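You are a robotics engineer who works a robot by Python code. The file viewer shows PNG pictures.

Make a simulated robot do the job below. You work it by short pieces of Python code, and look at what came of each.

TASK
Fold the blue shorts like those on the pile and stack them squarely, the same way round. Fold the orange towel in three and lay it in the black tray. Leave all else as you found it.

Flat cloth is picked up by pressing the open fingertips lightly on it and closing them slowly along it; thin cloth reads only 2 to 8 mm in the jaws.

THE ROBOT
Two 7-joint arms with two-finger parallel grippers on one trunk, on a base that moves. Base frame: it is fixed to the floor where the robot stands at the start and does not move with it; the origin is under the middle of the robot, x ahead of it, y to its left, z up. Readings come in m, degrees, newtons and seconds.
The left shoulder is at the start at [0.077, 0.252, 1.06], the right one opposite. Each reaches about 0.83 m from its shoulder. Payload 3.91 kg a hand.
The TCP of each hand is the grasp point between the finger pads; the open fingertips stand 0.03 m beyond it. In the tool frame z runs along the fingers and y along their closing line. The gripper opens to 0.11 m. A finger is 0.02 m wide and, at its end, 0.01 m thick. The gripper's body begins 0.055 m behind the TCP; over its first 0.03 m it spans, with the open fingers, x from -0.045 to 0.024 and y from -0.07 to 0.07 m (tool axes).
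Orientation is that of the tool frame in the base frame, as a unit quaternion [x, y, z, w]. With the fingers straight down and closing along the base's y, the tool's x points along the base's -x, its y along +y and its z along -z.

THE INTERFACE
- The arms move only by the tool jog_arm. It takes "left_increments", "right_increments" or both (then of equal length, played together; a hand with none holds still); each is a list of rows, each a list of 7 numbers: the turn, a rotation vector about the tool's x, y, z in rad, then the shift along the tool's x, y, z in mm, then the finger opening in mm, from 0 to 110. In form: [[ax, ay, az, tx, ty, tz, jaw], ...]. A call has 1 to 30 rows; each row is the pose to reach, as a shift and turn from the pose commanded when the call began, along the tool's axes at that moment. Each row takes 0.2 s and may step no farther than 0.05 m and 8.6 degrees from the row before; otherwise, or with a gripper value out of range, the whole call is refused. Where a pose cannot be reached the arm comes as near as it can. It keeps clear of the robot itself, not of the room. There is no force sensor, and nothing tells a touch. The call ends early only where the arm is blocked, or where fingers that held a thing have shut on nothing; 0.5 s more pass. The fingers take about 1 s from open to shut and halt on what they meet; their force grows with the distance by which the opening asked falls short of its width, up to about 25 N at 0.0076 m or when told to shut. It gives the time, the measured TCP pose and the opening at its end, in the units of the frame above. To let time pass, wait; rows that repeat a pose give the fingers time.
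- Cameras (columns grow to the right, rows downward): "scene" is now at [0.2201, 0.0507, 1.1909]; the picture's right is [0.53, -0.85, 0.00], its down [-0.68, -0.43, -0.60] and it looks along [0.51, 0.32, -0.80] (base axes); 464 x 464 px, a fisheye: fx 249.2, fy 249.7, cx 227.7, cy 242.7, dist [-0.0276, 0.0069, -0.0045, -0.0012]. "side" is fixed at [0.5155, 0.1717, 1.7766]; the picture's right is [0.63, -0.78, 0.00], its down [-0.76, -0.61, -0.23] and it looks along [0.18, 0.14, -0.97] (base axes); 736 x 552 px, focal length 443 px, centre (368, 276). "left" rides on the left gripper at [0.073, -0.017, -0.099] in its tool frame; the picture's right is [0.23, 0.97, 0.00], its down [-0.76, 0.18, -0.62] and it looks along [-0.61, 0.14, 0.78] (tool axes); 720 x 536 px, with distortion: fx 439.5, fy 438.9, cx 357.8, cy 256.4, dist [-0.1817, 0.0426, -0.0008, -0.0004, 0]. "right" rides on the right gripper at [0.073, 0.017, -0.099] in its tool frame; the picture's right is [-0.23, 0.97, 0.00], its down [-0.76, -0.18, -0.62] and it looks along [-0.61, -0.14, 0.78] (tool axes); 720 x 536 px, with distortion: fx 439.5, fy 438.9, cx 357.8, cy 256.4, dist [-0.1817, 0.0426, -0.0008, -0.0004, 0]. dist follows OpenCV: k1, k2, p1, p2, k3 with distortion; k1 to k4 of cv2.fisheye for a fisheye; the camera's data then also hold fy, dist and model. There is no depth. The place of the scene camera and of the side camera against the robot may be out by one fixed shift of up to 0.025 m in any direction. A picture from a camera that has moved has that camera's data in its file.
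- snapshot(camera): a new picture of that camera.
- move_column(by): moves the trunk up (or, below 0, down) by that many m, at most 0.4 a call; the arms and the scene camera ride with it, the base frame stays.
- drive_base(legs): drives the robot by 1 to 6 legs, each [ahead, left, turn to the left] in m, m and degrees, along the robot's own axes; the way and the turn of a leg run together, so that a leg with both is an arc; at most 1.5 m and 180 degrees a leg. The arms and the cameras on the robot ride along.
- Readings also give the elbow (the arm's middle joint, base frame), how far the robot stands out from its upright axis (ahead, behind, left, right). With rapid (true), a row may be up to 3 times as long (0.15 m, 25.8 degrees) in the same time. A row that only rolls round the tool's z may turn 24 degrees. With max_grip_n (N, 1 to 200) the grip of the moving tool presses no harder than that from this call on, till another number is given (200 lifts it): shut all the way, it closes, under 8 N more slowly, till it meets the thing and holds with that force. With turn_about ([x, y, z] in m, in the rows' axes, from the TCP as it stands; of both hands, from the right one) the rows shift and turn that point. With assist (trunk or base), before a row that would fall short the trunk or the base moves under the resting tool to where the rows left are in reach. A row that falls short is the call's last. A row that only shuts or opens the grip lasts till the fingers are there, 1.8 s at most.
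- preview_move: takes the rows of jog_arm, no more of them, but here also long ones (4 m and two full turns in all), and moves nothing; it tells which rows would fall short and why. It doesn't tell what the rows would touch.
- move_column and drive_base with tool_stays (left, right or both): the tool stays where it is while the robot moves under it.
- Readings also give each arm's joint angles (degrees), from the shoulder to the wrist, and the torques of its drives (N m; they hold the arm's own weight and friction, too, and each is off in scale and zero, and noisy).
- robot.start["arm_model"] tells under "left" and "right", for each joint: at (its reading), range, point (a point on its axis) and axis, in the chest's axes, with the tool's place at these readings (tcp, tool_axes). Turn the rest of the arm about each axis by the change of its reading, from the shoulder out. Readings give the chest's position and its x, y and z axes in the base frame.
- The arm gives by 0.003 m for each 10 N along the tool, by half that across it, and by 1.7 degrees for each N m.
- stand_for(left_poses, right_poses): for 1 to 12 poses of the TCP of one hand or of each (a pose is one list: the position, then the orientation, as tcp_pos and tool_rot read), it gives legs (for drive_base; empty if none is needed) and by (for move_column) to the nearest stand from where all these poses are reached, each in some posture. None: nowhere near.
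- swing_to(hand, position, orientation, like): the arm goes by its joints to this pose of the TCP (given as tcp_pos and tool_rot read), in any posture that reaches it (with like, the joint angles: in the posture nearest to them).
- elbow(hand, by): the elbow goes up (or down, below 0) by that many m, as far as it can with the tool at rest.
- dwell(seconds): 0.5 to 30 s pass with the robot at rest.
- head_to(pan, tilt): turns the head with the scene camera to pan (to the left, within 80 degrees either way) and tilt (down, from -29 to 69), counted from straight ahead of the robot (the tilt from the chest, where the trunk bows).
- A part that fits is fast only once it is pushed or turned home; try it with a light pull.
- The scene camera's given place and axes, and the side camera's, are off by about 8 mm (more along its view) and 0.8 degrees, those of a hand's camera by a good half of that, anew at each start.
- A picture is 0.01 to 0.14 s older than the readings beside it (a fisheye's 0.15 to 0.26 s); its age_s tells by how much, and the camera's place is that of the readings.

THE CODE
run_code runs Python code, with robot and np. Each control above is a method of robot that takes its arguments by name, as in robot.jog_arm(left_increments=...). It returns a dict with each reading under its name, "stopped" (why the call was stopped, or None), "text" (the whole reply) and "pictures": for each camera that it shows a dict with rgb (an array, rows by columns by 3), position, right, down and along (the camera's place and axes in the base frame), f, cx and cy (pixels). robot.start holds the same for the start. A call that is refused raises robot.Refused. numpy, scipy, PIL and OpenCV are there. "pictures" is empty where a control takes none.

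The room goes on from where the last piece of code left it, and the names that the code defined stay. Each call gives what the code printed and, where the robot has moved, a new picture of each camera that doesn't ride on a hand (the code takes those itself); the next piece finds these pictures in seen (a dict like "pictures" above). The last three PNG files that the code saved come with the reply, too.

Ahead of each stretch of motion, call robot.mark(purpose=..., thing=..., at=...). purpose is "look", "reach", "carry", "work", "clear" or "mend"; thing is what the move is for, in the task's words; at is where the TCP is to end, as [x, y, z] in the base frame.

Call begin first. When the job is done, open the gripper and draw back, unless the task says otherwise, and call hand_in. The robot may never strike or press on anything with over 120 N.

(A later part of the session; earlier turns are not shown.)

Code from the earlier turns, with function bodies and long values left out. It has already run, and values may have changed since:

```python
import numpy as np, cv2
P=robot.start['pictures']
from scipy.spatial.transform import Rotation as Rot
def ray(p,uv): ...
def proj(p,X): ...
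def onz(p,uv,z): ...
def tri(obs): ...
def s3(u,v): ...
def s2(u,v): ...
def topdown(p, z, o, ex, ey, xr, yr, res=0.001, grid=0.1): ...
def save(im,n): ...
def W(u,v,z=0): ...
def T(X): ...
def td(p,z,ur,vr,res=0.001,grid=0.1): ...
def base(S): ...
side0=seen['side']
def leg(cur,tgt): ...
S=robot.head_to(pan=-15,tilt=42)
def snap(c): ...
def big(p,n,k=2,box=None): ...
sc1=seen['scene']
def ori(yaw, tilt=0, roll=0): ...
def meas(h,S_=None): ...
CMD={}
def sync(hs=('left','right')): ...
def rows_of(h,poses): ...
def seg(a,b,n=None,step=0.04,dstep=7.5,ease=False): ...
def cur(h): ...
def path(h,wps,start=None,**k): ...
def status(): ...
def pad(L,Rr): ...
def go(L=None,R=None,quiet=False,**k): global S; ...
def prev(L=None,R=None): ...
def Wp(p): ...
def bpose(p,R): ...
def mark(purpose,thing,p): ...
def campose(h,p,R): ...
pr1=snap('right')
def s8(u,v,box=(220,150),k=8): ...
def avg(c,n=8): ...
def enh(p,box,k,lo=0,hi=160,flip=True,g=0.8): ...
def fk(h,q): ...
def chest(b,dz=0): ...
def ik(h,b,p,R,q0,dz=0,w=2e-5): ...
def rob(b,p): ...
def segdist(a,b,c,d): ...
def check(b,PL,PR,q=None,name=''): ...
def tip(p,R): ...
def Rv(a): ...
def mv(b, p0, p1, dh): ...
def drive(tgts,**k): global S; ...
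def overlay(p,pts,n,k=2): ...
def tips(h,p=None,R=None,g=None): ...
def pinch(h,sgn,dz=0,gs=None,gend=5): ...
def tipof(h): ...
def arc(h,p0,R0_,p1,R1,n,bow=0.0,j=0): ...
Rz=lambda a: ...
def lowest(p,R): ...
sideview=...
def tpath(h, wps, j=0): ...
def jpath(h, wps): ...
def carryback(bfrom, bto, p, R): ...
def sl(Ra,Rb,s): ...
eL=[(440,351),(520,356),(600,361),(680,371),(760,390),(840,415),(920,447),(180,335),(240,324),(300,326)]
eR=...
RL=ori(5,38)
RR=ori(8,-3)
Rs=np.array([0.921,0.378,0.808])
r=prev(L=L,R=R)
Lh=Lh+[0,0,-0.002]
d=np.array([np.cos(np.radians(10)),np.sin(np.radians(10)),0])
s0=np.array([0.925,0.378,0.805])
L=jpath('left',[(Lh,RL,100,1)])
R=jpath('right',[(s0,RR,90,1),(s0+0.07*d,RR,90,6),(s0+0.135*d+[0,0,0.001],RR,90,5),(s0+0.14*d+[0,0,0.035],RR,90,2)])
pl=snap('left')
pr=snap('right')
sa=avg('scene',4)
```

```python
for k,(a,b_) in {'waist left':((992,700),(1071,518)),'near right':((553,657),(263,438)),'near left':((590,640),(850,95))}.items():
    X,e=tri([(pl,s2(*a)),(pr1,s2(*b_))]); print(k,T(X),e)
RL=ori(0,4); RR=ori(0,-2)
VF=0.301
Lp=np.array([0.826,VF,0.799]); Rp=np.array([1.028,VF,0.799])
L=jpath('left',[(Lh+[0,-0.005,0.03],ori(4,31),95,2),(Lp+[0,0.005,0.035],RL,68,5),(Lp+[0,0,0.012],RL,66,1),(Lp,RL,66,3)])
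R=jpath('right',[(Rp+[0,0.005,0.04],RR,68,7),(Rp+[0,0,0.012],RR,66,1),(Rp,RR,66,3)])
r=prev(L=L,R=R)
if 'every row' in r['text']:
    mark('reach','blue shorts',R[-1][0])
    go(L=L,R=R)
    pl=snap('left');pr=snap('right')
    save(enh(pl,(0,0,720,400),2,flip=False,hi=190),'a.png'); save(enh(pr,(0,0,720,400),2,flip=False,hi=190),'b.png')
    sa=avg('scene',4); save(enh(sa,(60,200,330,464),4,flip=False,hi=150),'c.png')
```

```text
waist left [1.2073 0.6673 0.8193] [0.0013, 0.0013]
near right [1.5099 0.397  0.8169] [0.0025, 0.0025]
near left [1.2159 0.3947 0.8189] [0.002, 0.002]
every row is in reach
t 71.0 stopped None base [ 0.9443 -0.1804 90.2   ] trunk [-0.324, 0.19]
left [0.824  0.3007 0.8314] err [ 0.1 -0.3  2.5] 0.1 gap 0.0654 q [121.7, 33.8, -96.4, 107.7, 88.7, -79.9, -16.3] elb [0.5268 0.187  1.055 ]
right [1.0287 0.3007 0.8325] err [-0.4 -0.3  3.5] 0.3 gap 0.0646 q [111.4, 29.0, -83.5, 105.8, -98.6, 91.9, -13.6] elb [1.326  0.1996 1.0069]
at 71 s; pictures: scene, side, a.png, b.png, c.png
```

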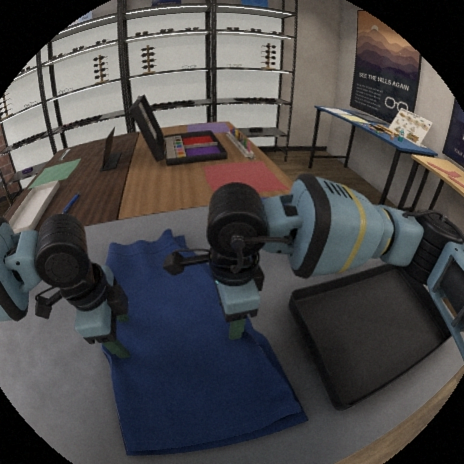

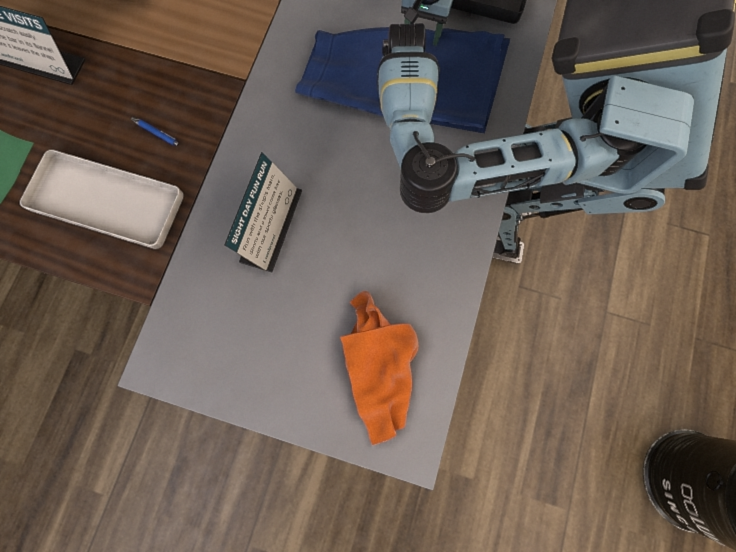

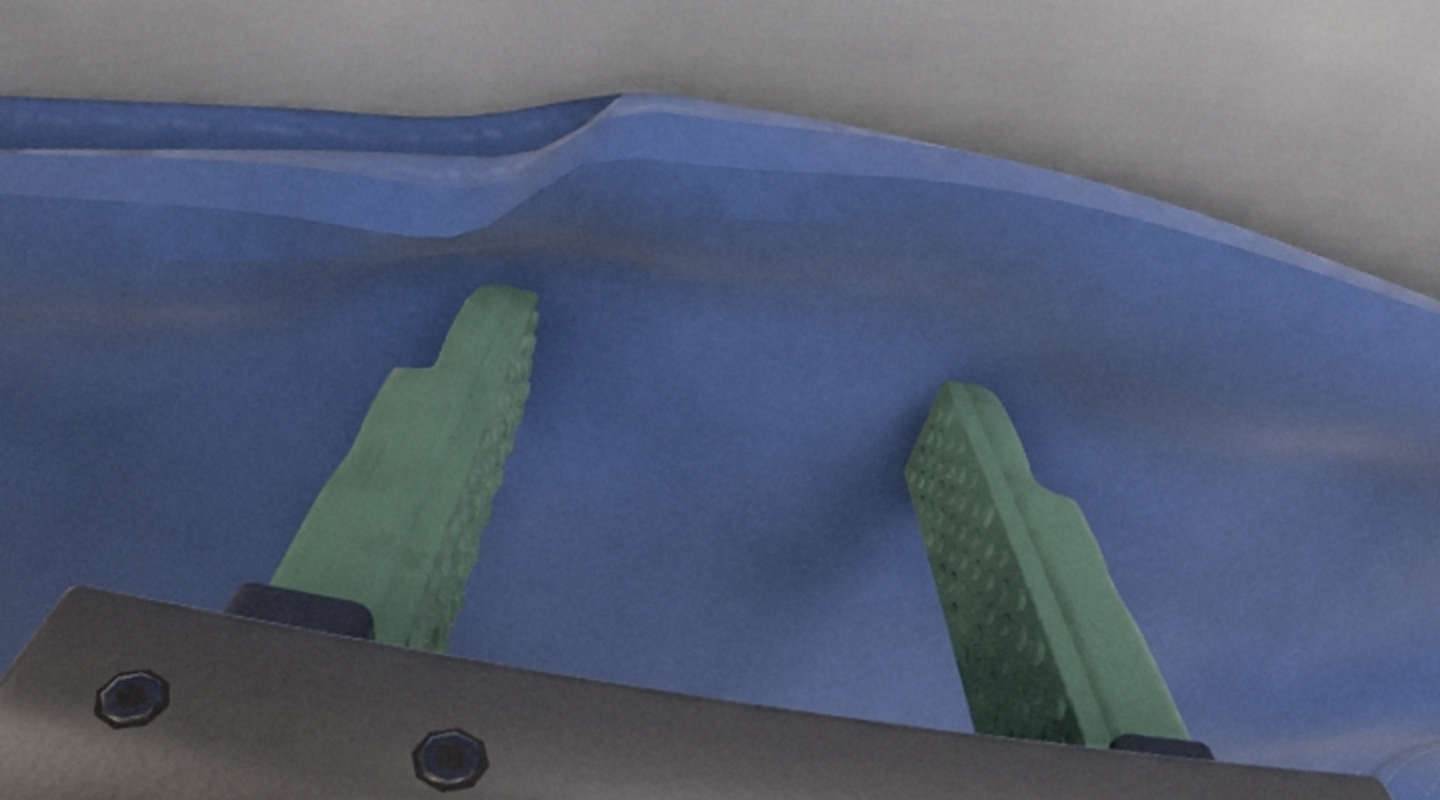

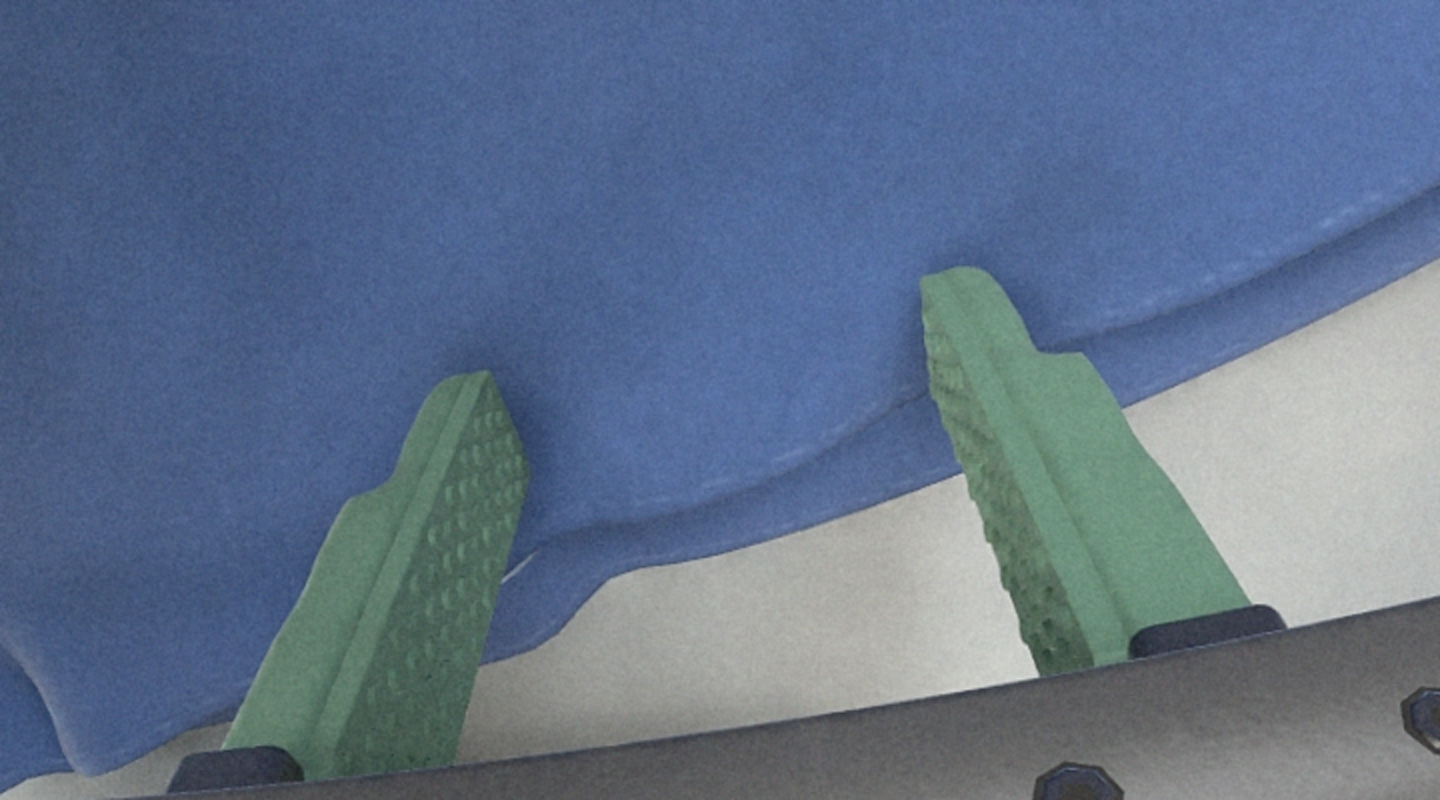

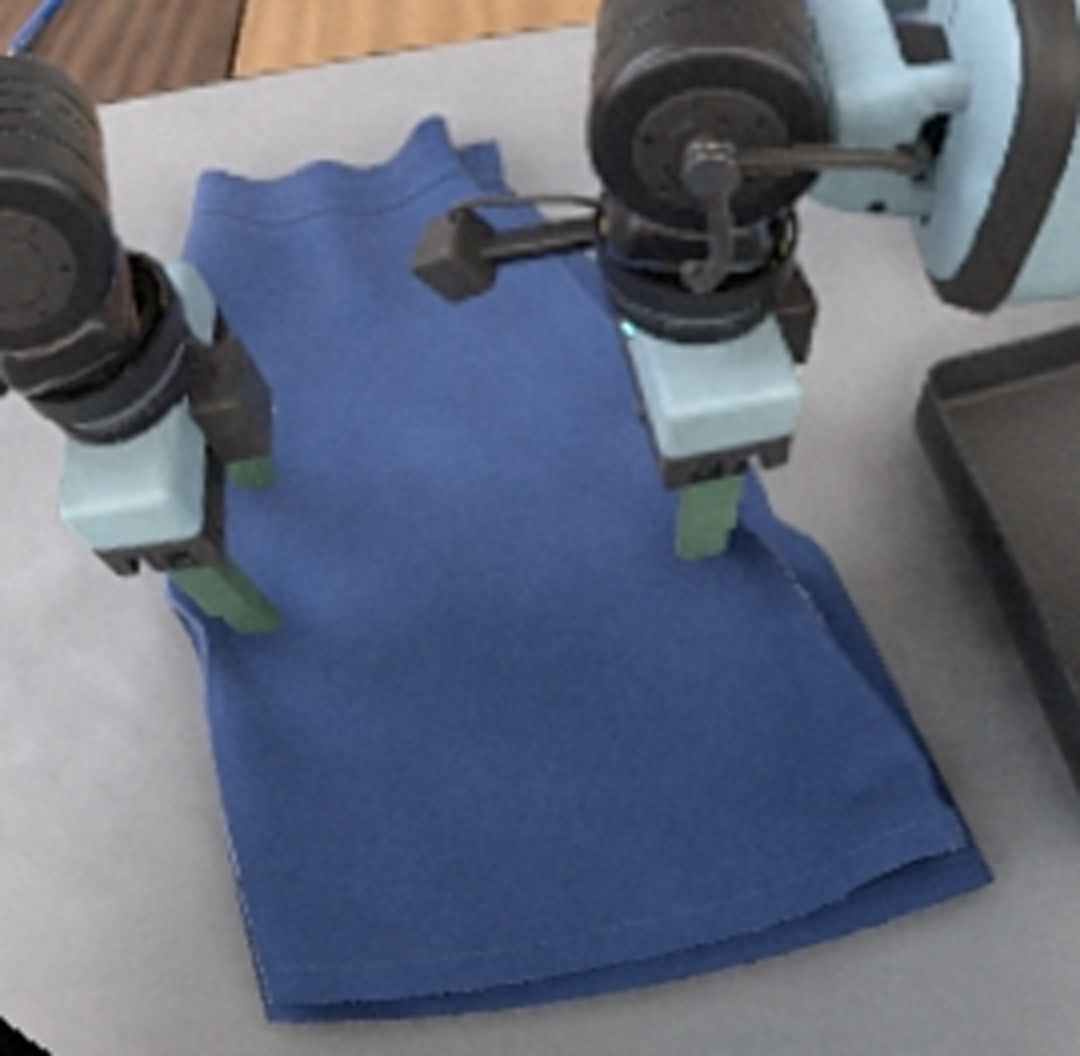

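```python
mark('work','blue shorts',CMD['right'][0])
go(L=pinch('left',0,0),R=pinch('right',0,0.001))
pl=snap('left');pr=snap('right')
save(enh(pl,(0,0,720,400),2,flip=False,hi=190),'a.png'); save(enh(pr,(0,0,720,400),2,flip=False,hi=190),'b.png')
sa=avg('scene',4); save(enh(sa,(60,200,330,464),4,flip=False,hi=150),'c.png')
```

```text
t 75.0 stopped None base [ 0.9443 -0.1804 90.2   ] trunk [-0.324, 0.19]
left [0.8245 0.301  0.8311] err [0.6 0.  2.2] 0.3 gap 0.0118 q [121.6, 33.8, -96.3, 107.8, 88.3, -79.9, -16.3] elb [0.5268 0.187  1.055 ]
right [1.0281 0.3011 0.8336] err [-1.   0.1  3.6] 0.2 gap 0.0086 q [111.4, 29.1, -83.3, 105.8, -98.4, 91.7, -13.6] elb [1.326  0.1996 1.0069]
at 75 s; pictures: scene, side, a.png, b.png, c.png
```

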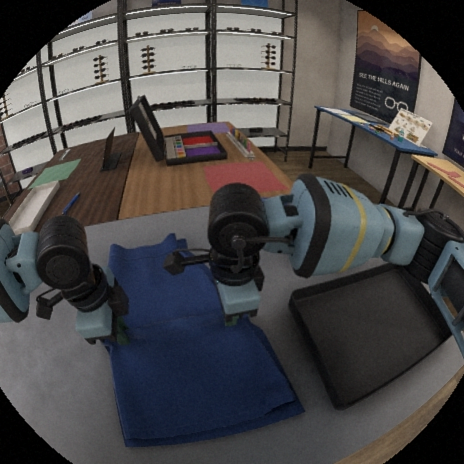

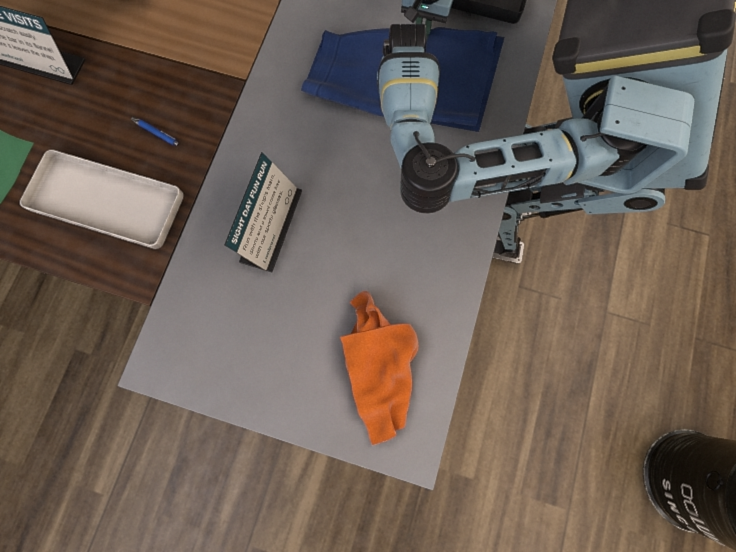

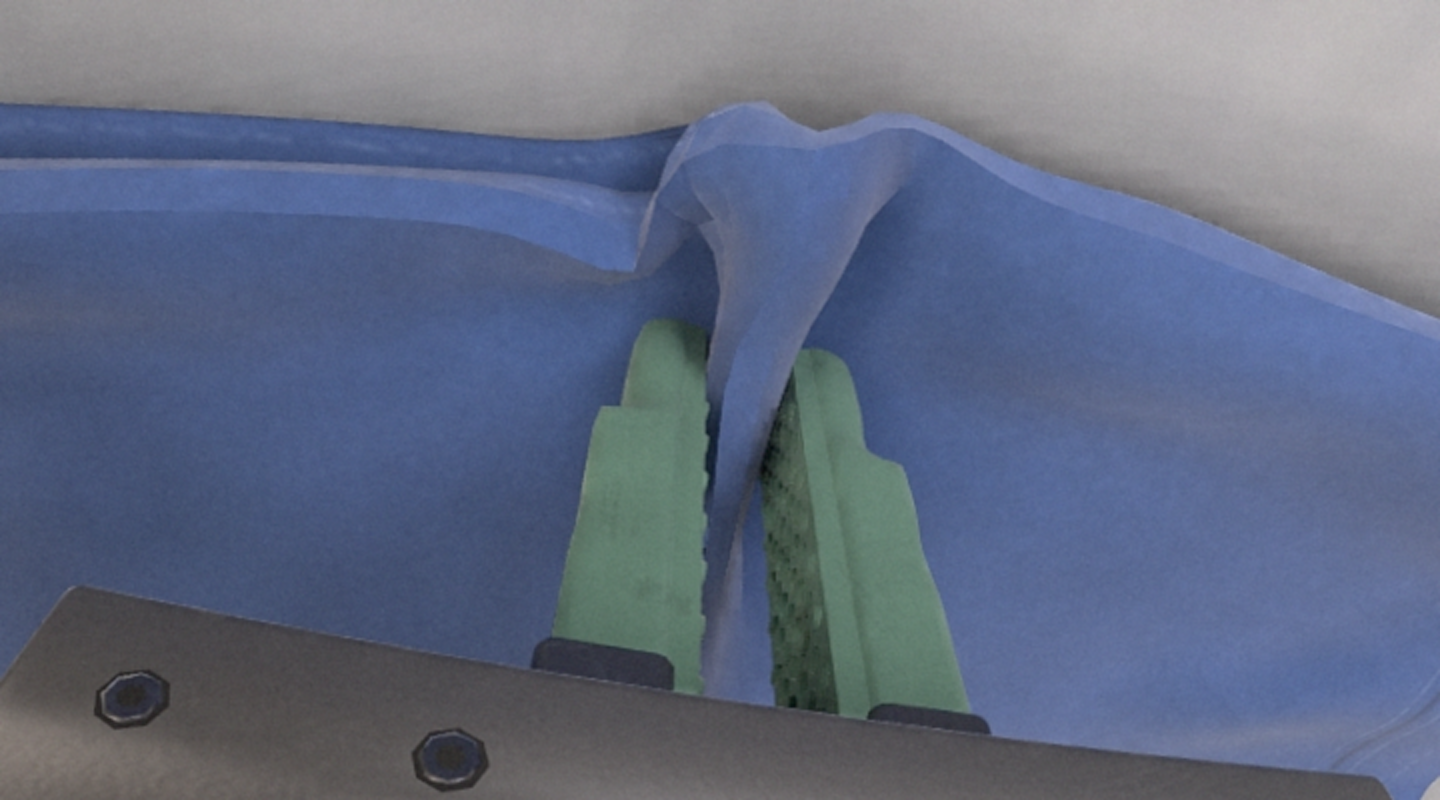

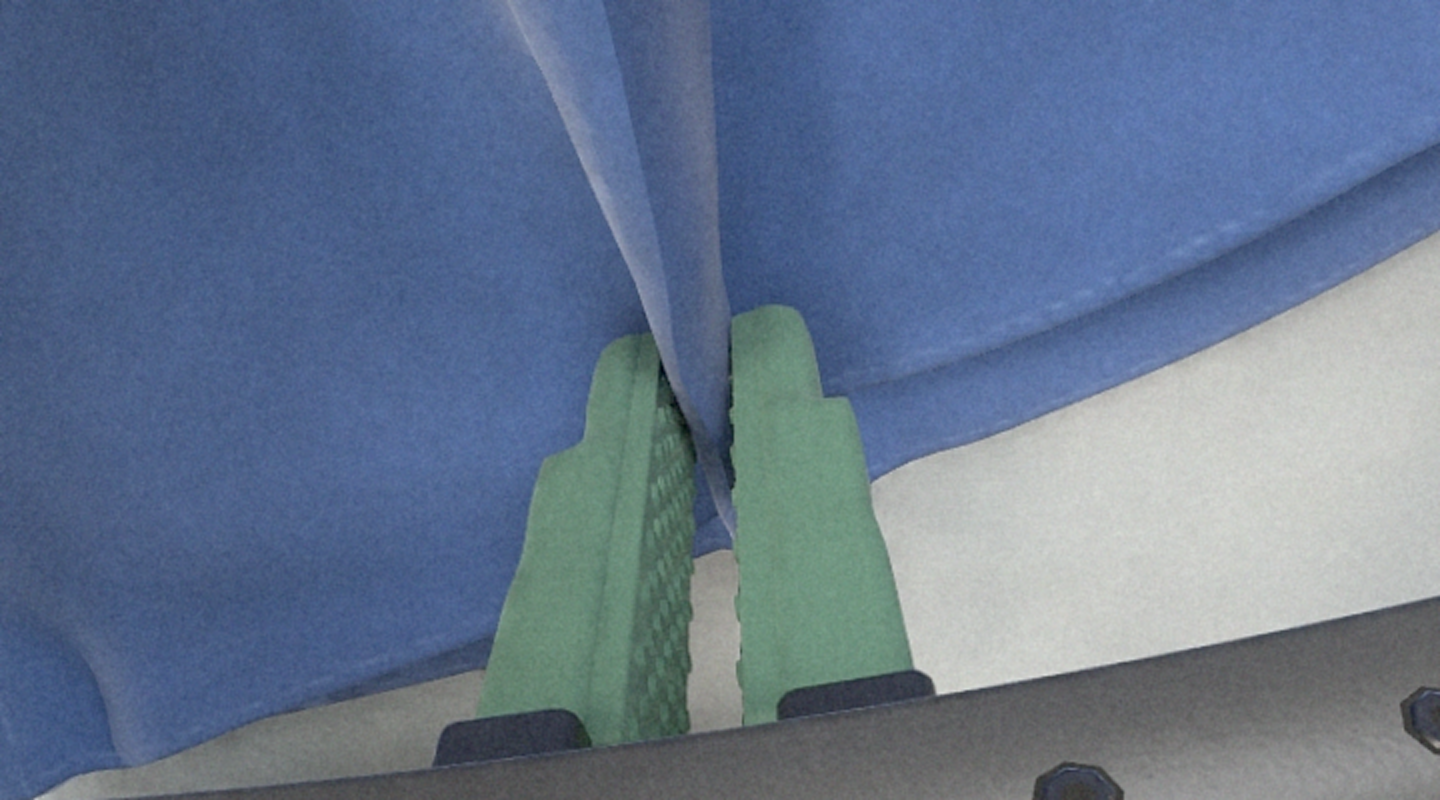

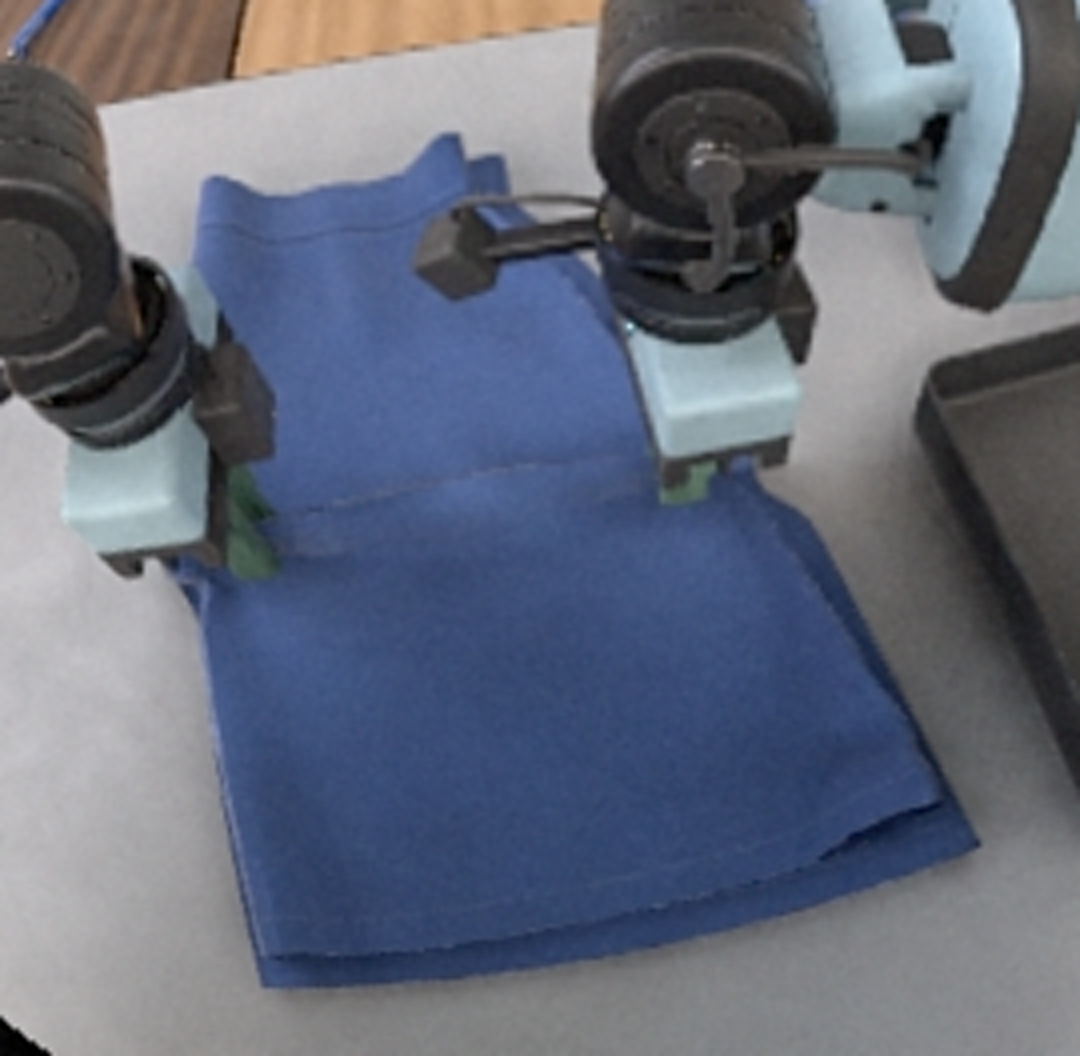

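```python
Lg=tipof('left');Rg=tipof('right')
L=jpath('left',[(Lg+[0,0,0.012],RL,0,2),(Lg+[0,0,0.075],RL,0,4)]); R=jpath('right',[(Rg+[0,0,0.012],RR,0,2),(Rg+[0,0,0.075],RR,0,4)])
mark('work','blue shorts',R[-1][0])
go(L=L,R=R)
pl=snap('left');pr=snap('right')
save(enh(pl,(0,0,720,400),2,flip=False,hi=190),'a.png'); save(enh(pr,(0,0,720,400),2,flip=False,hi=190),'b.png')
sa=avg('scene',4); save(enh(sa,(60,200,330,464),4,flip=False,hi=150),'c.png')
```

```text
t 76.6 stopped None base [ 0.9443 -0.1804 90.2   ] trunk [-0.324, 0.19]
left [0.8239 0.301  0.9041] err [0.  0.  0.2] 0.3 gap 0.0118 q [128.6, 34.1, -91.8, 108.0, 96.4, -86.2, -16.5] elb [0.5247 0.1846 1.091 ]
right [1.0287 0.3012 0.9059] err [-0.4  0.2  0.9] 0.2 gap 0.0082 q [117.8, 28.6, -78.2, 106.0, -90.9, 98.3, -12.4] elb [1.3241 0.2051 1.0411]
at 77 s; pictures: scene, side, a.png, b.png, c.png
```

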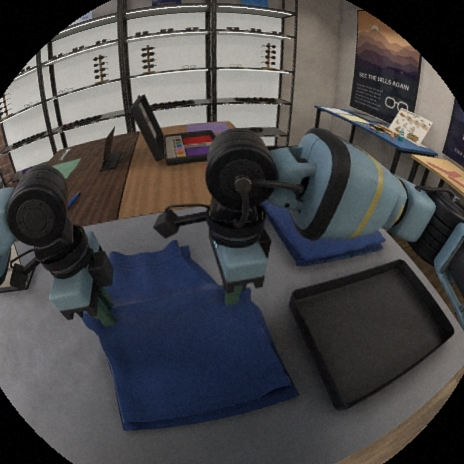

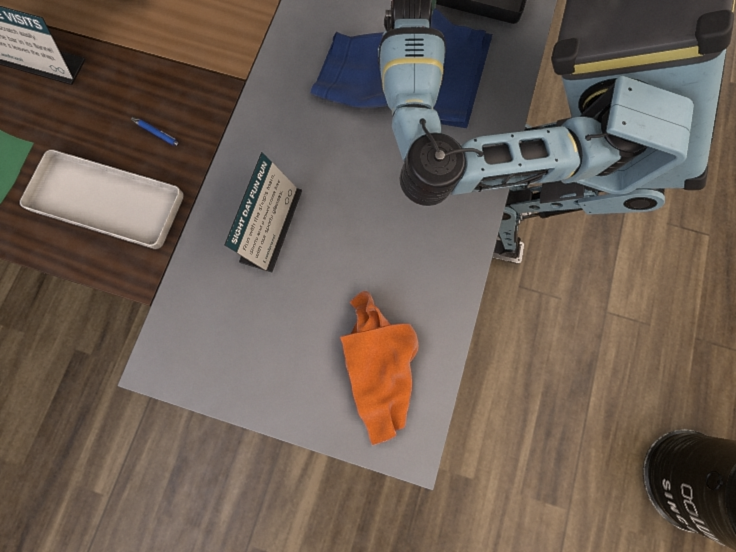

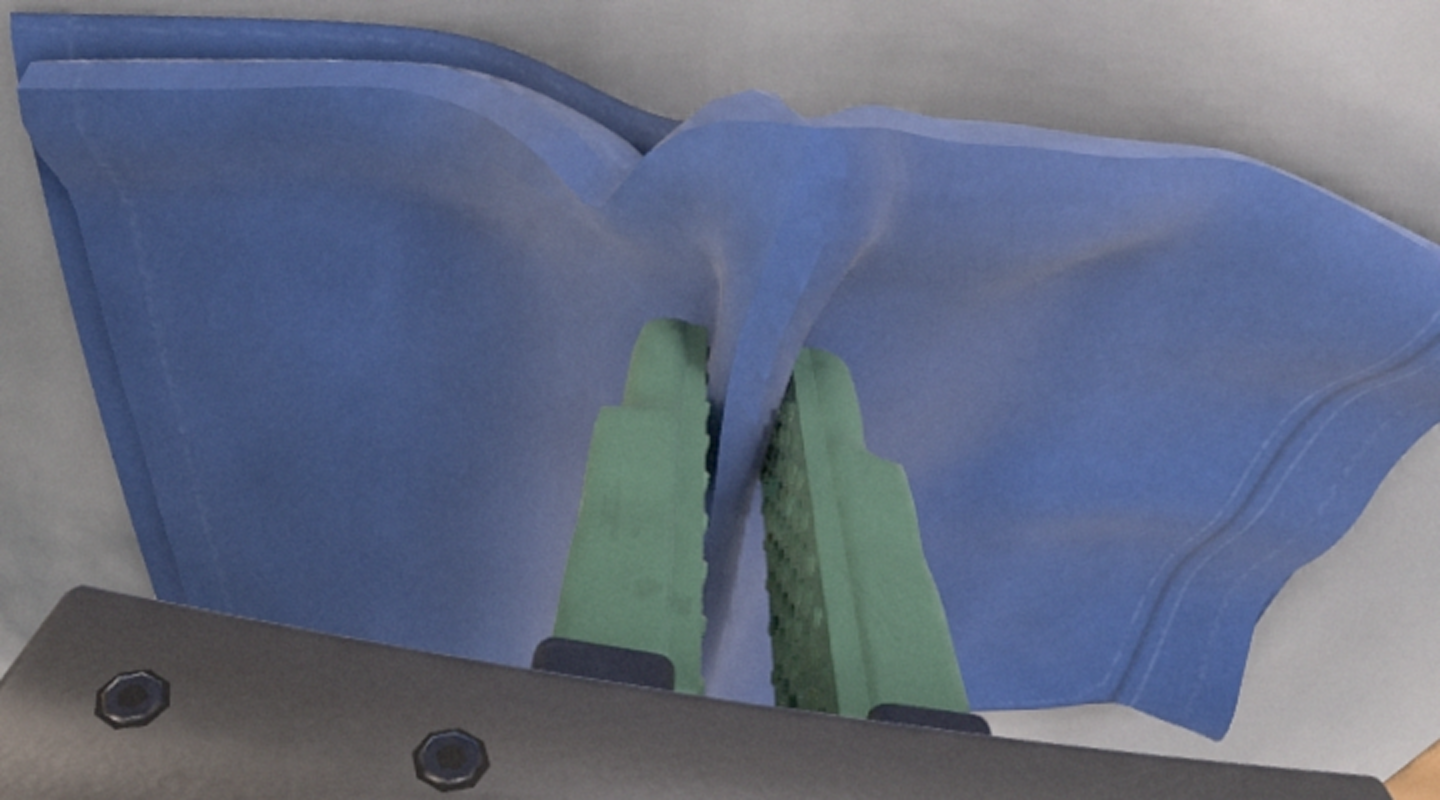

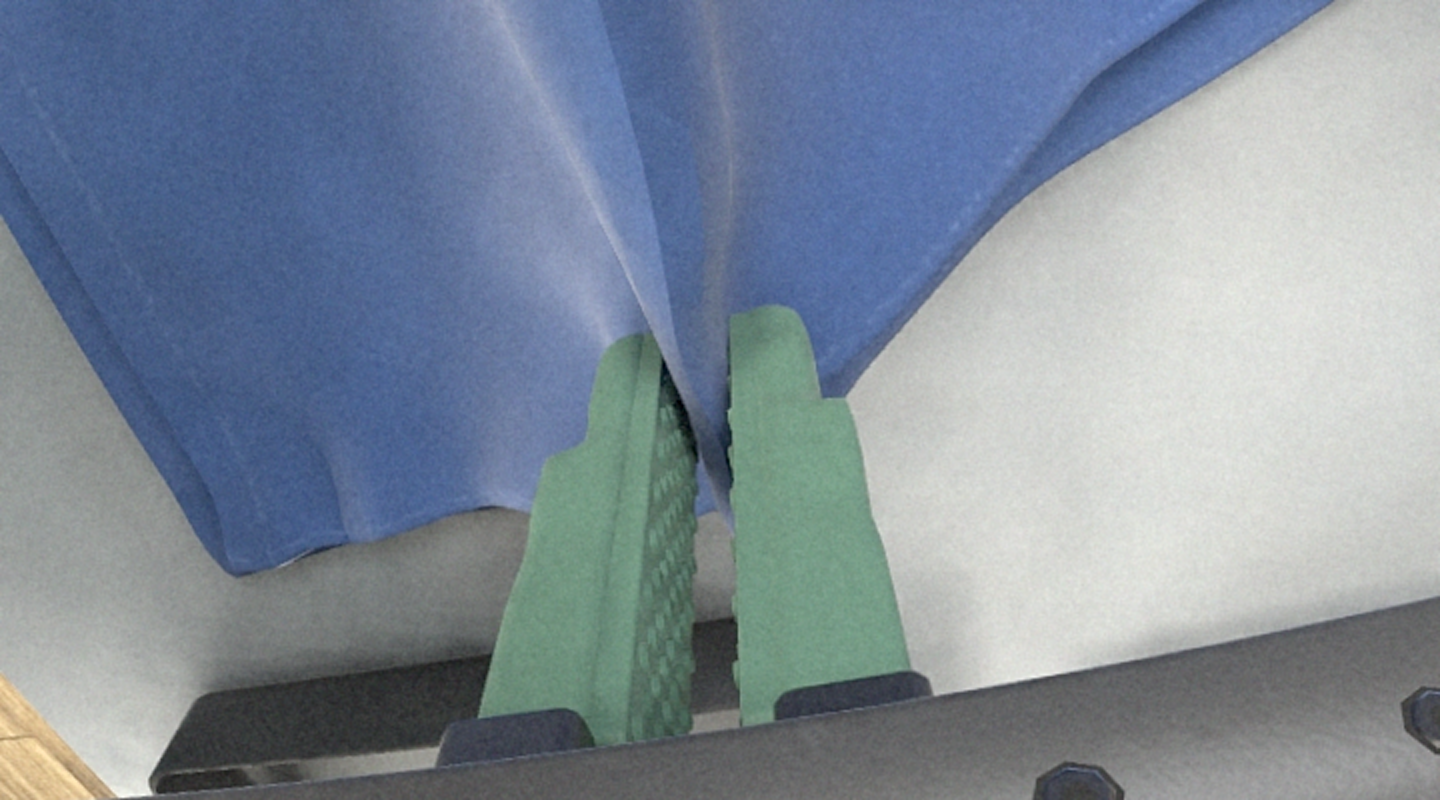

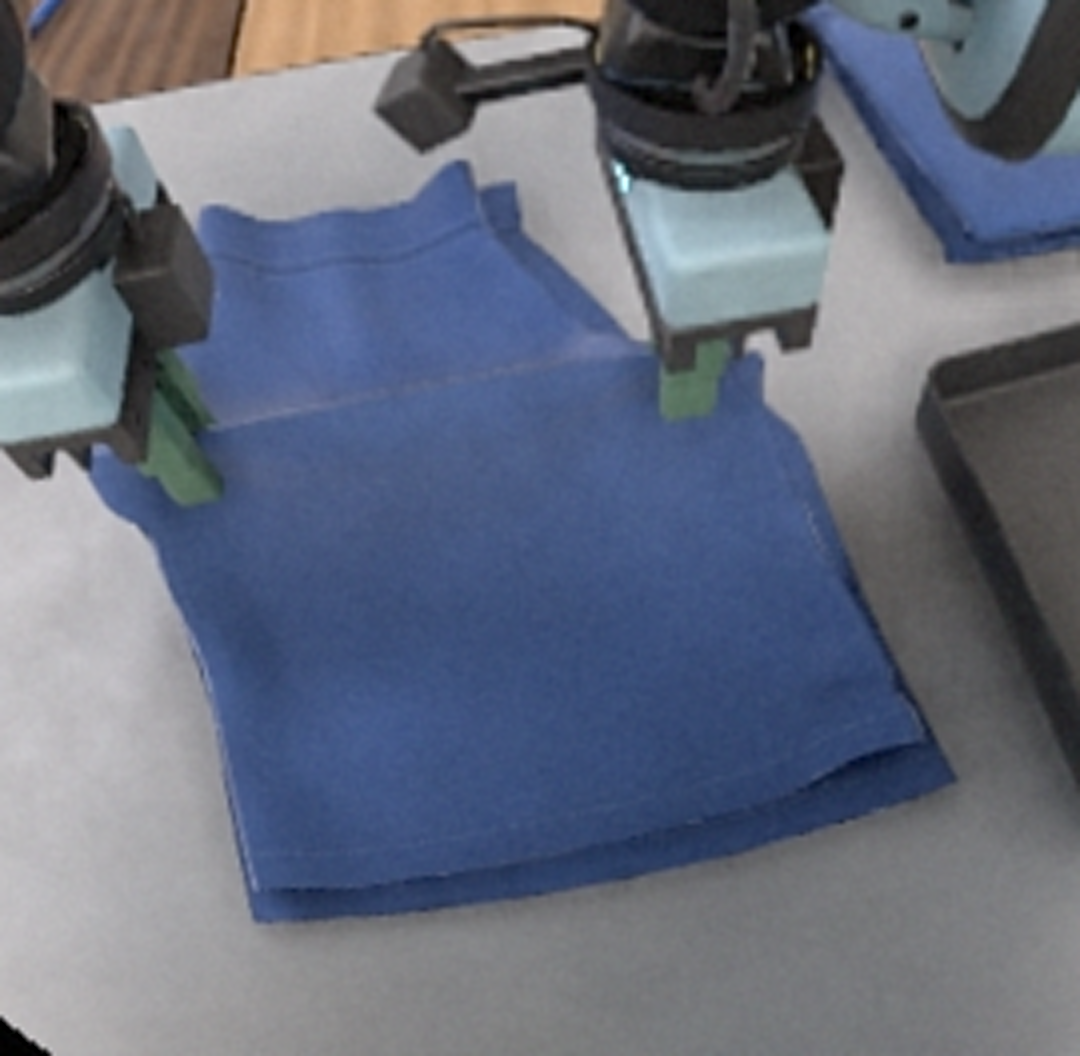

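```python
print('leg foot',T(onz(sc1,[s3(972,1205)],0.0)), T(onz(P['scene'],[s3(803,1122)],0.0)))
def Ru(a): return Rot.from_euler('x',a,degrees=True).as_matrix()  # +a: fingers swing toward +v
b4=np.array([1.315,-0.168,88])
DU=0.425
q={h:np.array(S[h+'_joint angles']) for h in('left','right')}
RLc=Rz(-12)@Ru(57)@RL; RRc=Ru(57)@RR
RLc=Ru(57)@RL
for v,hh in((0.655,0.26),(0.59,0.18),(0.48,0.09),(0.415,0.02)):
    q=check(b4,(tip([Lg[0]+DU,v,0.825+hh],RLc),RLc),(tip([Rg[0]+DU,v,0.825+hh],RRc),RRc),q,str(v))
b=base(S)
pL,RLn=carryback(b,b4,[Lg[0]+DU,0.63,1.105],RLc); pR,RRn=carryback(b,b4,[Rg[0]+DU,0.63,1.105],RRc); print(pL,pR)
def lift_path(h,g,R0_,p1,R1):
    return jpath(h,[(g+[0,0.005,0.19],sl(R0_,R1,0.25),0,5),(g+[(p1[0]-g[0])*0.2,0.06,0.27],sl(R0_,R1,0.5),0,4),(g+[(p1[0]-g[0])*0.5,0.15,0.3],sl(R0_,R1,0.75),0,4),(g+[(p1[0]-g[0])*0.9,0.29,0.305],sl(R0_,R1,0.97),0,5),(p1,R1,0,3)])
L=lift_path('left',Lg,RL,pL,RLn); R=lift_path('right',Rg,RR,pR,RRn)
r=prev(L=L,R=R)
```

```text
leg foot [[1.507  0.0019 0.    ]] [[0.0147 0.0314 0.    ]]
0.655 left err 0.000 [141.  11. -99.  54.  66. -55. -36.] sw 0.598 wrist [0.64 0.1  1.2 ] elb [0.39 0.29 1.16]
0.655 right err 0.000 [ 135.   13.  -86.   54. -121.   58.  -45.] sw 0.599 wrist [ 0.64 -0.12  1.2 ] elb [ 0.4  -0.3   1.13]
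   arms apart 0.205
0.59 left err 0.000 [ 137.   21. -101.   82.   51.  -60.  -14.] sw 0.522 wrist [0.57 0.1  1.12] elb [0.39 0.35 1.14]
0.59 right err 0.000 [ 129.   26.  -88.   82. -134.   63.  -26.] sw 0.521 wrist [ 0.58 -0.13  1.12] elb [ 0.39 -0.37  1.1 ]
   arms apart 0.205
0.48 left err 0.000 [ 131.   28. -105.  110.   35.  -73.    7.] sw 0.417 wrist [0.46 0.1  1.03] elb [0.38 0.39 1.1 ]
0.48 right err 0.000 [ 120.   36.  -92.  111. -149.   73.   -7.] sw 0.411 wrist [ 0.47 -0.13  1.03] elb [ 0.36 -0.42  1.05]
   arms apart 0.205
0.415 left err 0.000 [ 124.   28. -109.  120.   23.  -81.   17.] sw 0.370 wrist [0.4  0.09 0.96] elb [0.38 0.39 1.06]
0.415 right err 0.000 [ 114.   38.  -99.  123. -161.   78.    4.] sw 0.361 wrist [ 0.4  -0.13  0.96] elb [ 0.35 -0.43  1.02]
   arms apart 0.205
[0.8498 0.6145 1.105 ] [1.0516 0.6223 1.105 ]
every row is in reach
at 77 s; pictures: scene, side
```

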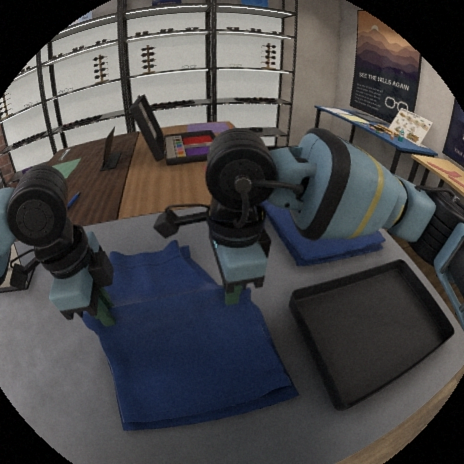

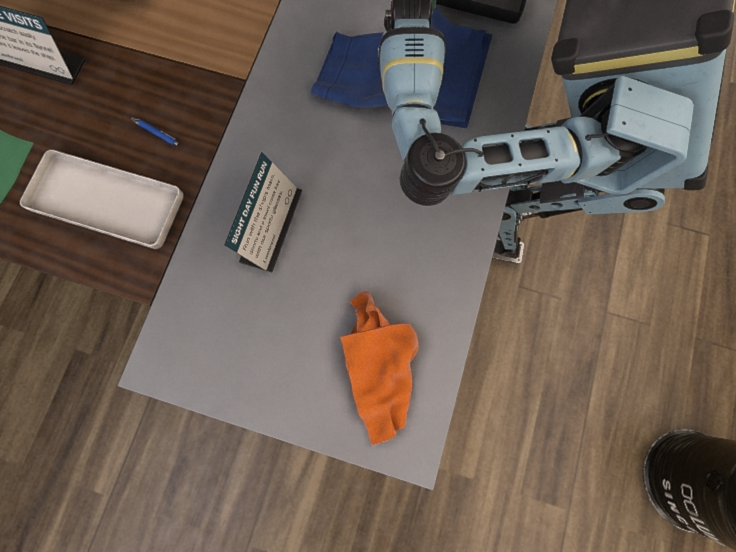

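```python
for z in(0.35,0.45,0.55): print(z,[rob([0.7555,-0.2513,102.1],T(onz(side0,[uv],z))[0]).round(3) for uv in((507,190),(504,262),(504,282))])
b4=np.array([1.305,-0.176,88])
pL,RLn=carryback(b,b4,[Lg[0]+DU,0.63,1.105],RLc); pR,RRn=carryback(b,b4,[Rg[0]+DU,0.63,1.105],RRc); print(pL,pR)
L=lift_path('left',Lg,RL,pL,RLn); R=lift_path('right',Rg,RR,pR,RRn)
r=prev(L=L,R=R)
if 'every row' in r['text']:
    mark('carry','blue shorts',R[-1][0])
    go(L=L,R=R)
    big(snap('left'),'a.png',1);big(snap('right'),'b.png',1)
    sa=avg('scene',4); save(enh(sa,(60,100,330,364),4,flip=False,hi=150),'c.png')
```

```text
0.35 [array([ 0.131, -0.198,  0.35 ]), array([0.137, 0.061, 0.35 ]), array([0.136, 0.13 , 0.35 ])]
0.45 [array([ 0.161, -0.15 ,  0.45 ]), array([0.167, 0.091, 0.45 ]), array([0.165, 0.154, 0.45 ])]
0.55 [array([ 0.191, -0.103,  0.55 ]), array([0.196, 0.12 , 0.55 ]), array([0.195, 0.178, 0.55 ])]
[0.8594 0.6229 1.105 ] [1.0613 0.6306 1.105 ]
every row is in reach
t 81.3 stopped None base [ 0.9443 -0.1804 90.2   ] trunk [-0.324, 0.19]
left [0.8579 0.5979 1.121 ] err [-0.4  0.1 -0.3] 0.3 gap 0.0096 q [139.4, 11.2, -91.0, 57.5, 60.7, -61.0, -35.7] elb [0.6514 0.2124 1.159 ]
right [1.0627 0.606  1.1209] err [-0.6  0.4 -0.4] 0.1 gap 0.0074 q [133.5, 17.0, -79.2, 59.8, -124.6, 63.4, -45.5] elb [1.2592 0.2181 1.1311]
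at 82 s; pictures: scene, side, a.png, b.png, c.png
```

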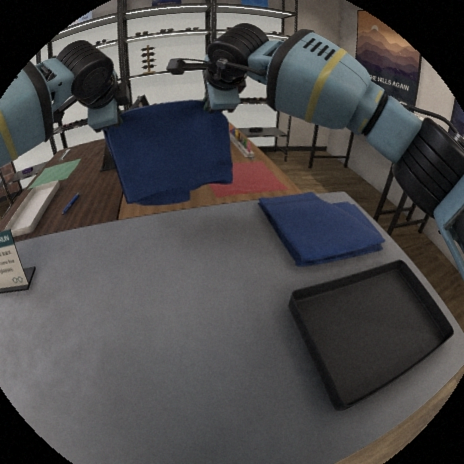

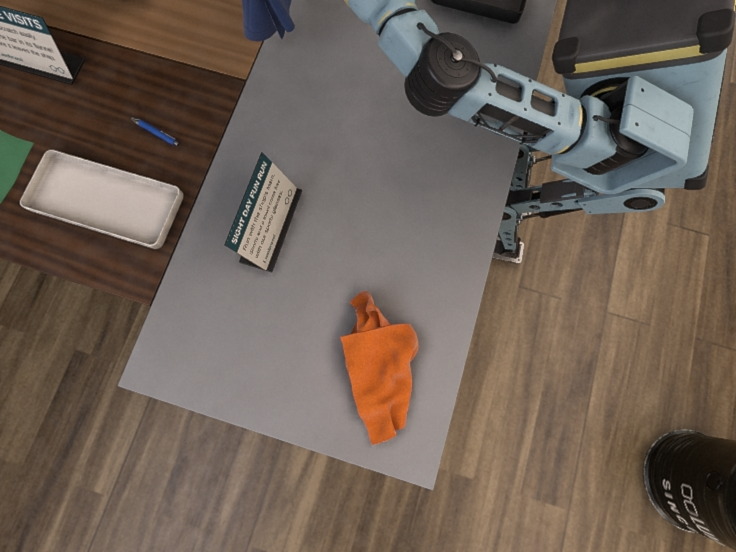

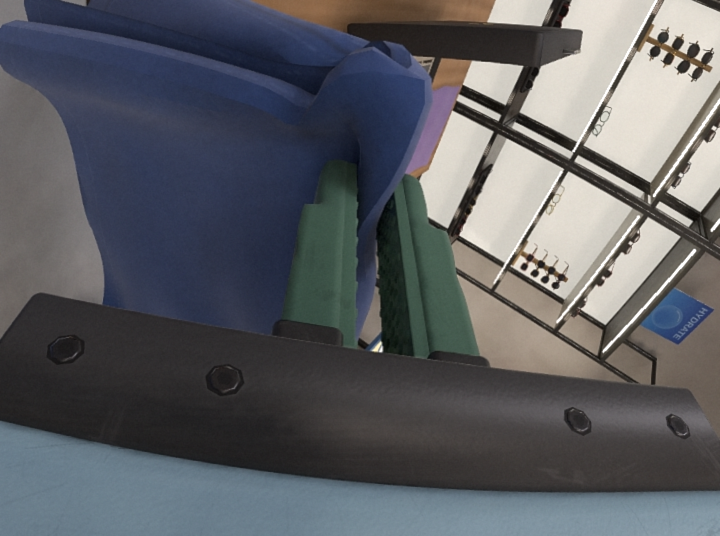

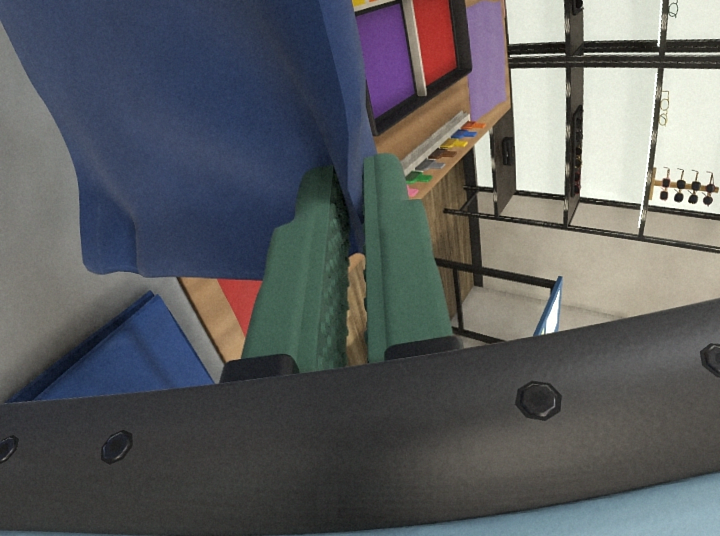

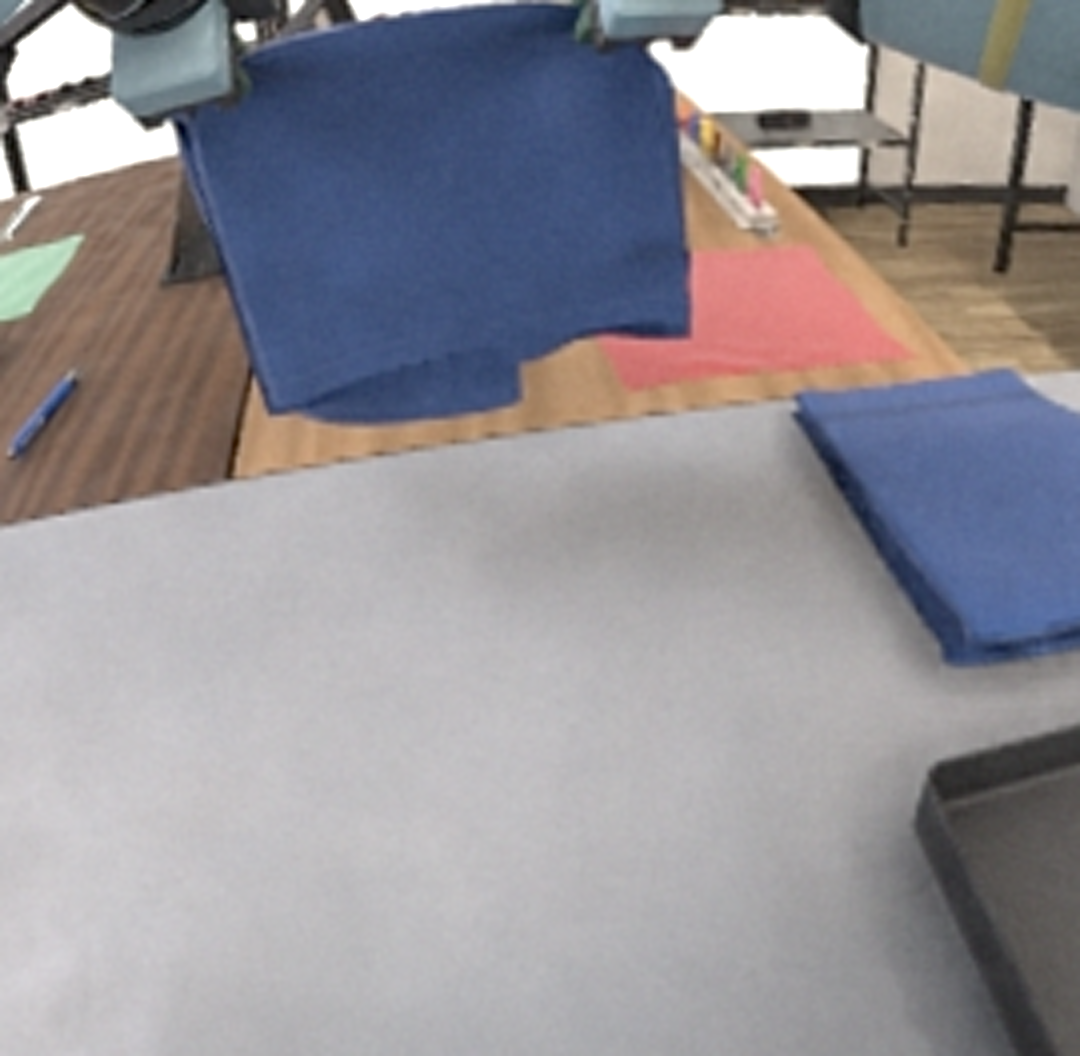

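```python
sa0=sa; pl0=snap('left'); pr0=snap('right'); sd0=snap('side')
mark('carry','blue shorts',[Rg[0]+DU,0.605,1.12])
drive([b4])
print(tipof('left'),tipof('right'))
pl=snap('left');pr=snap('right')
big(pl,'a.png',2);big(pr,'b.png',2)
sa=avg('scene',4); save(enh(sa,(70,80,290,340),4,flip=False,hi=150),'c.png')
```

```text
t 91.8 stopped stopped in leg 1: the robot was blocked (the scanner: something stands in the base's way); the commanded pose is now the measured one base [ 1.277  -0.1715 88.2   ] trunk [-0.325, 0.189]
left [1.2257 0.6061 1.12  ] err [0. 0. 0.] 0.0 gap 0.0096 q [139.3, 11.2, -91.0, 57.5, 60.7, -60.9, -35.7] elb [1.0043 0.2277 1.159 ]
right [1.431  0.6061 1.1208] err [0. 0. 0.] 0.0 gap 0.0074 q [133.5, 17.2, -79.2, 60.1, -124.7, 63.5, -45.4] elb [1.6129 0.2106 1.1309]
[1.2277 0.6312 1.1037] [1.43   0.6312 1.1044]
at 92 s; pictures: scene, side, a.png, b.png, c.png
```

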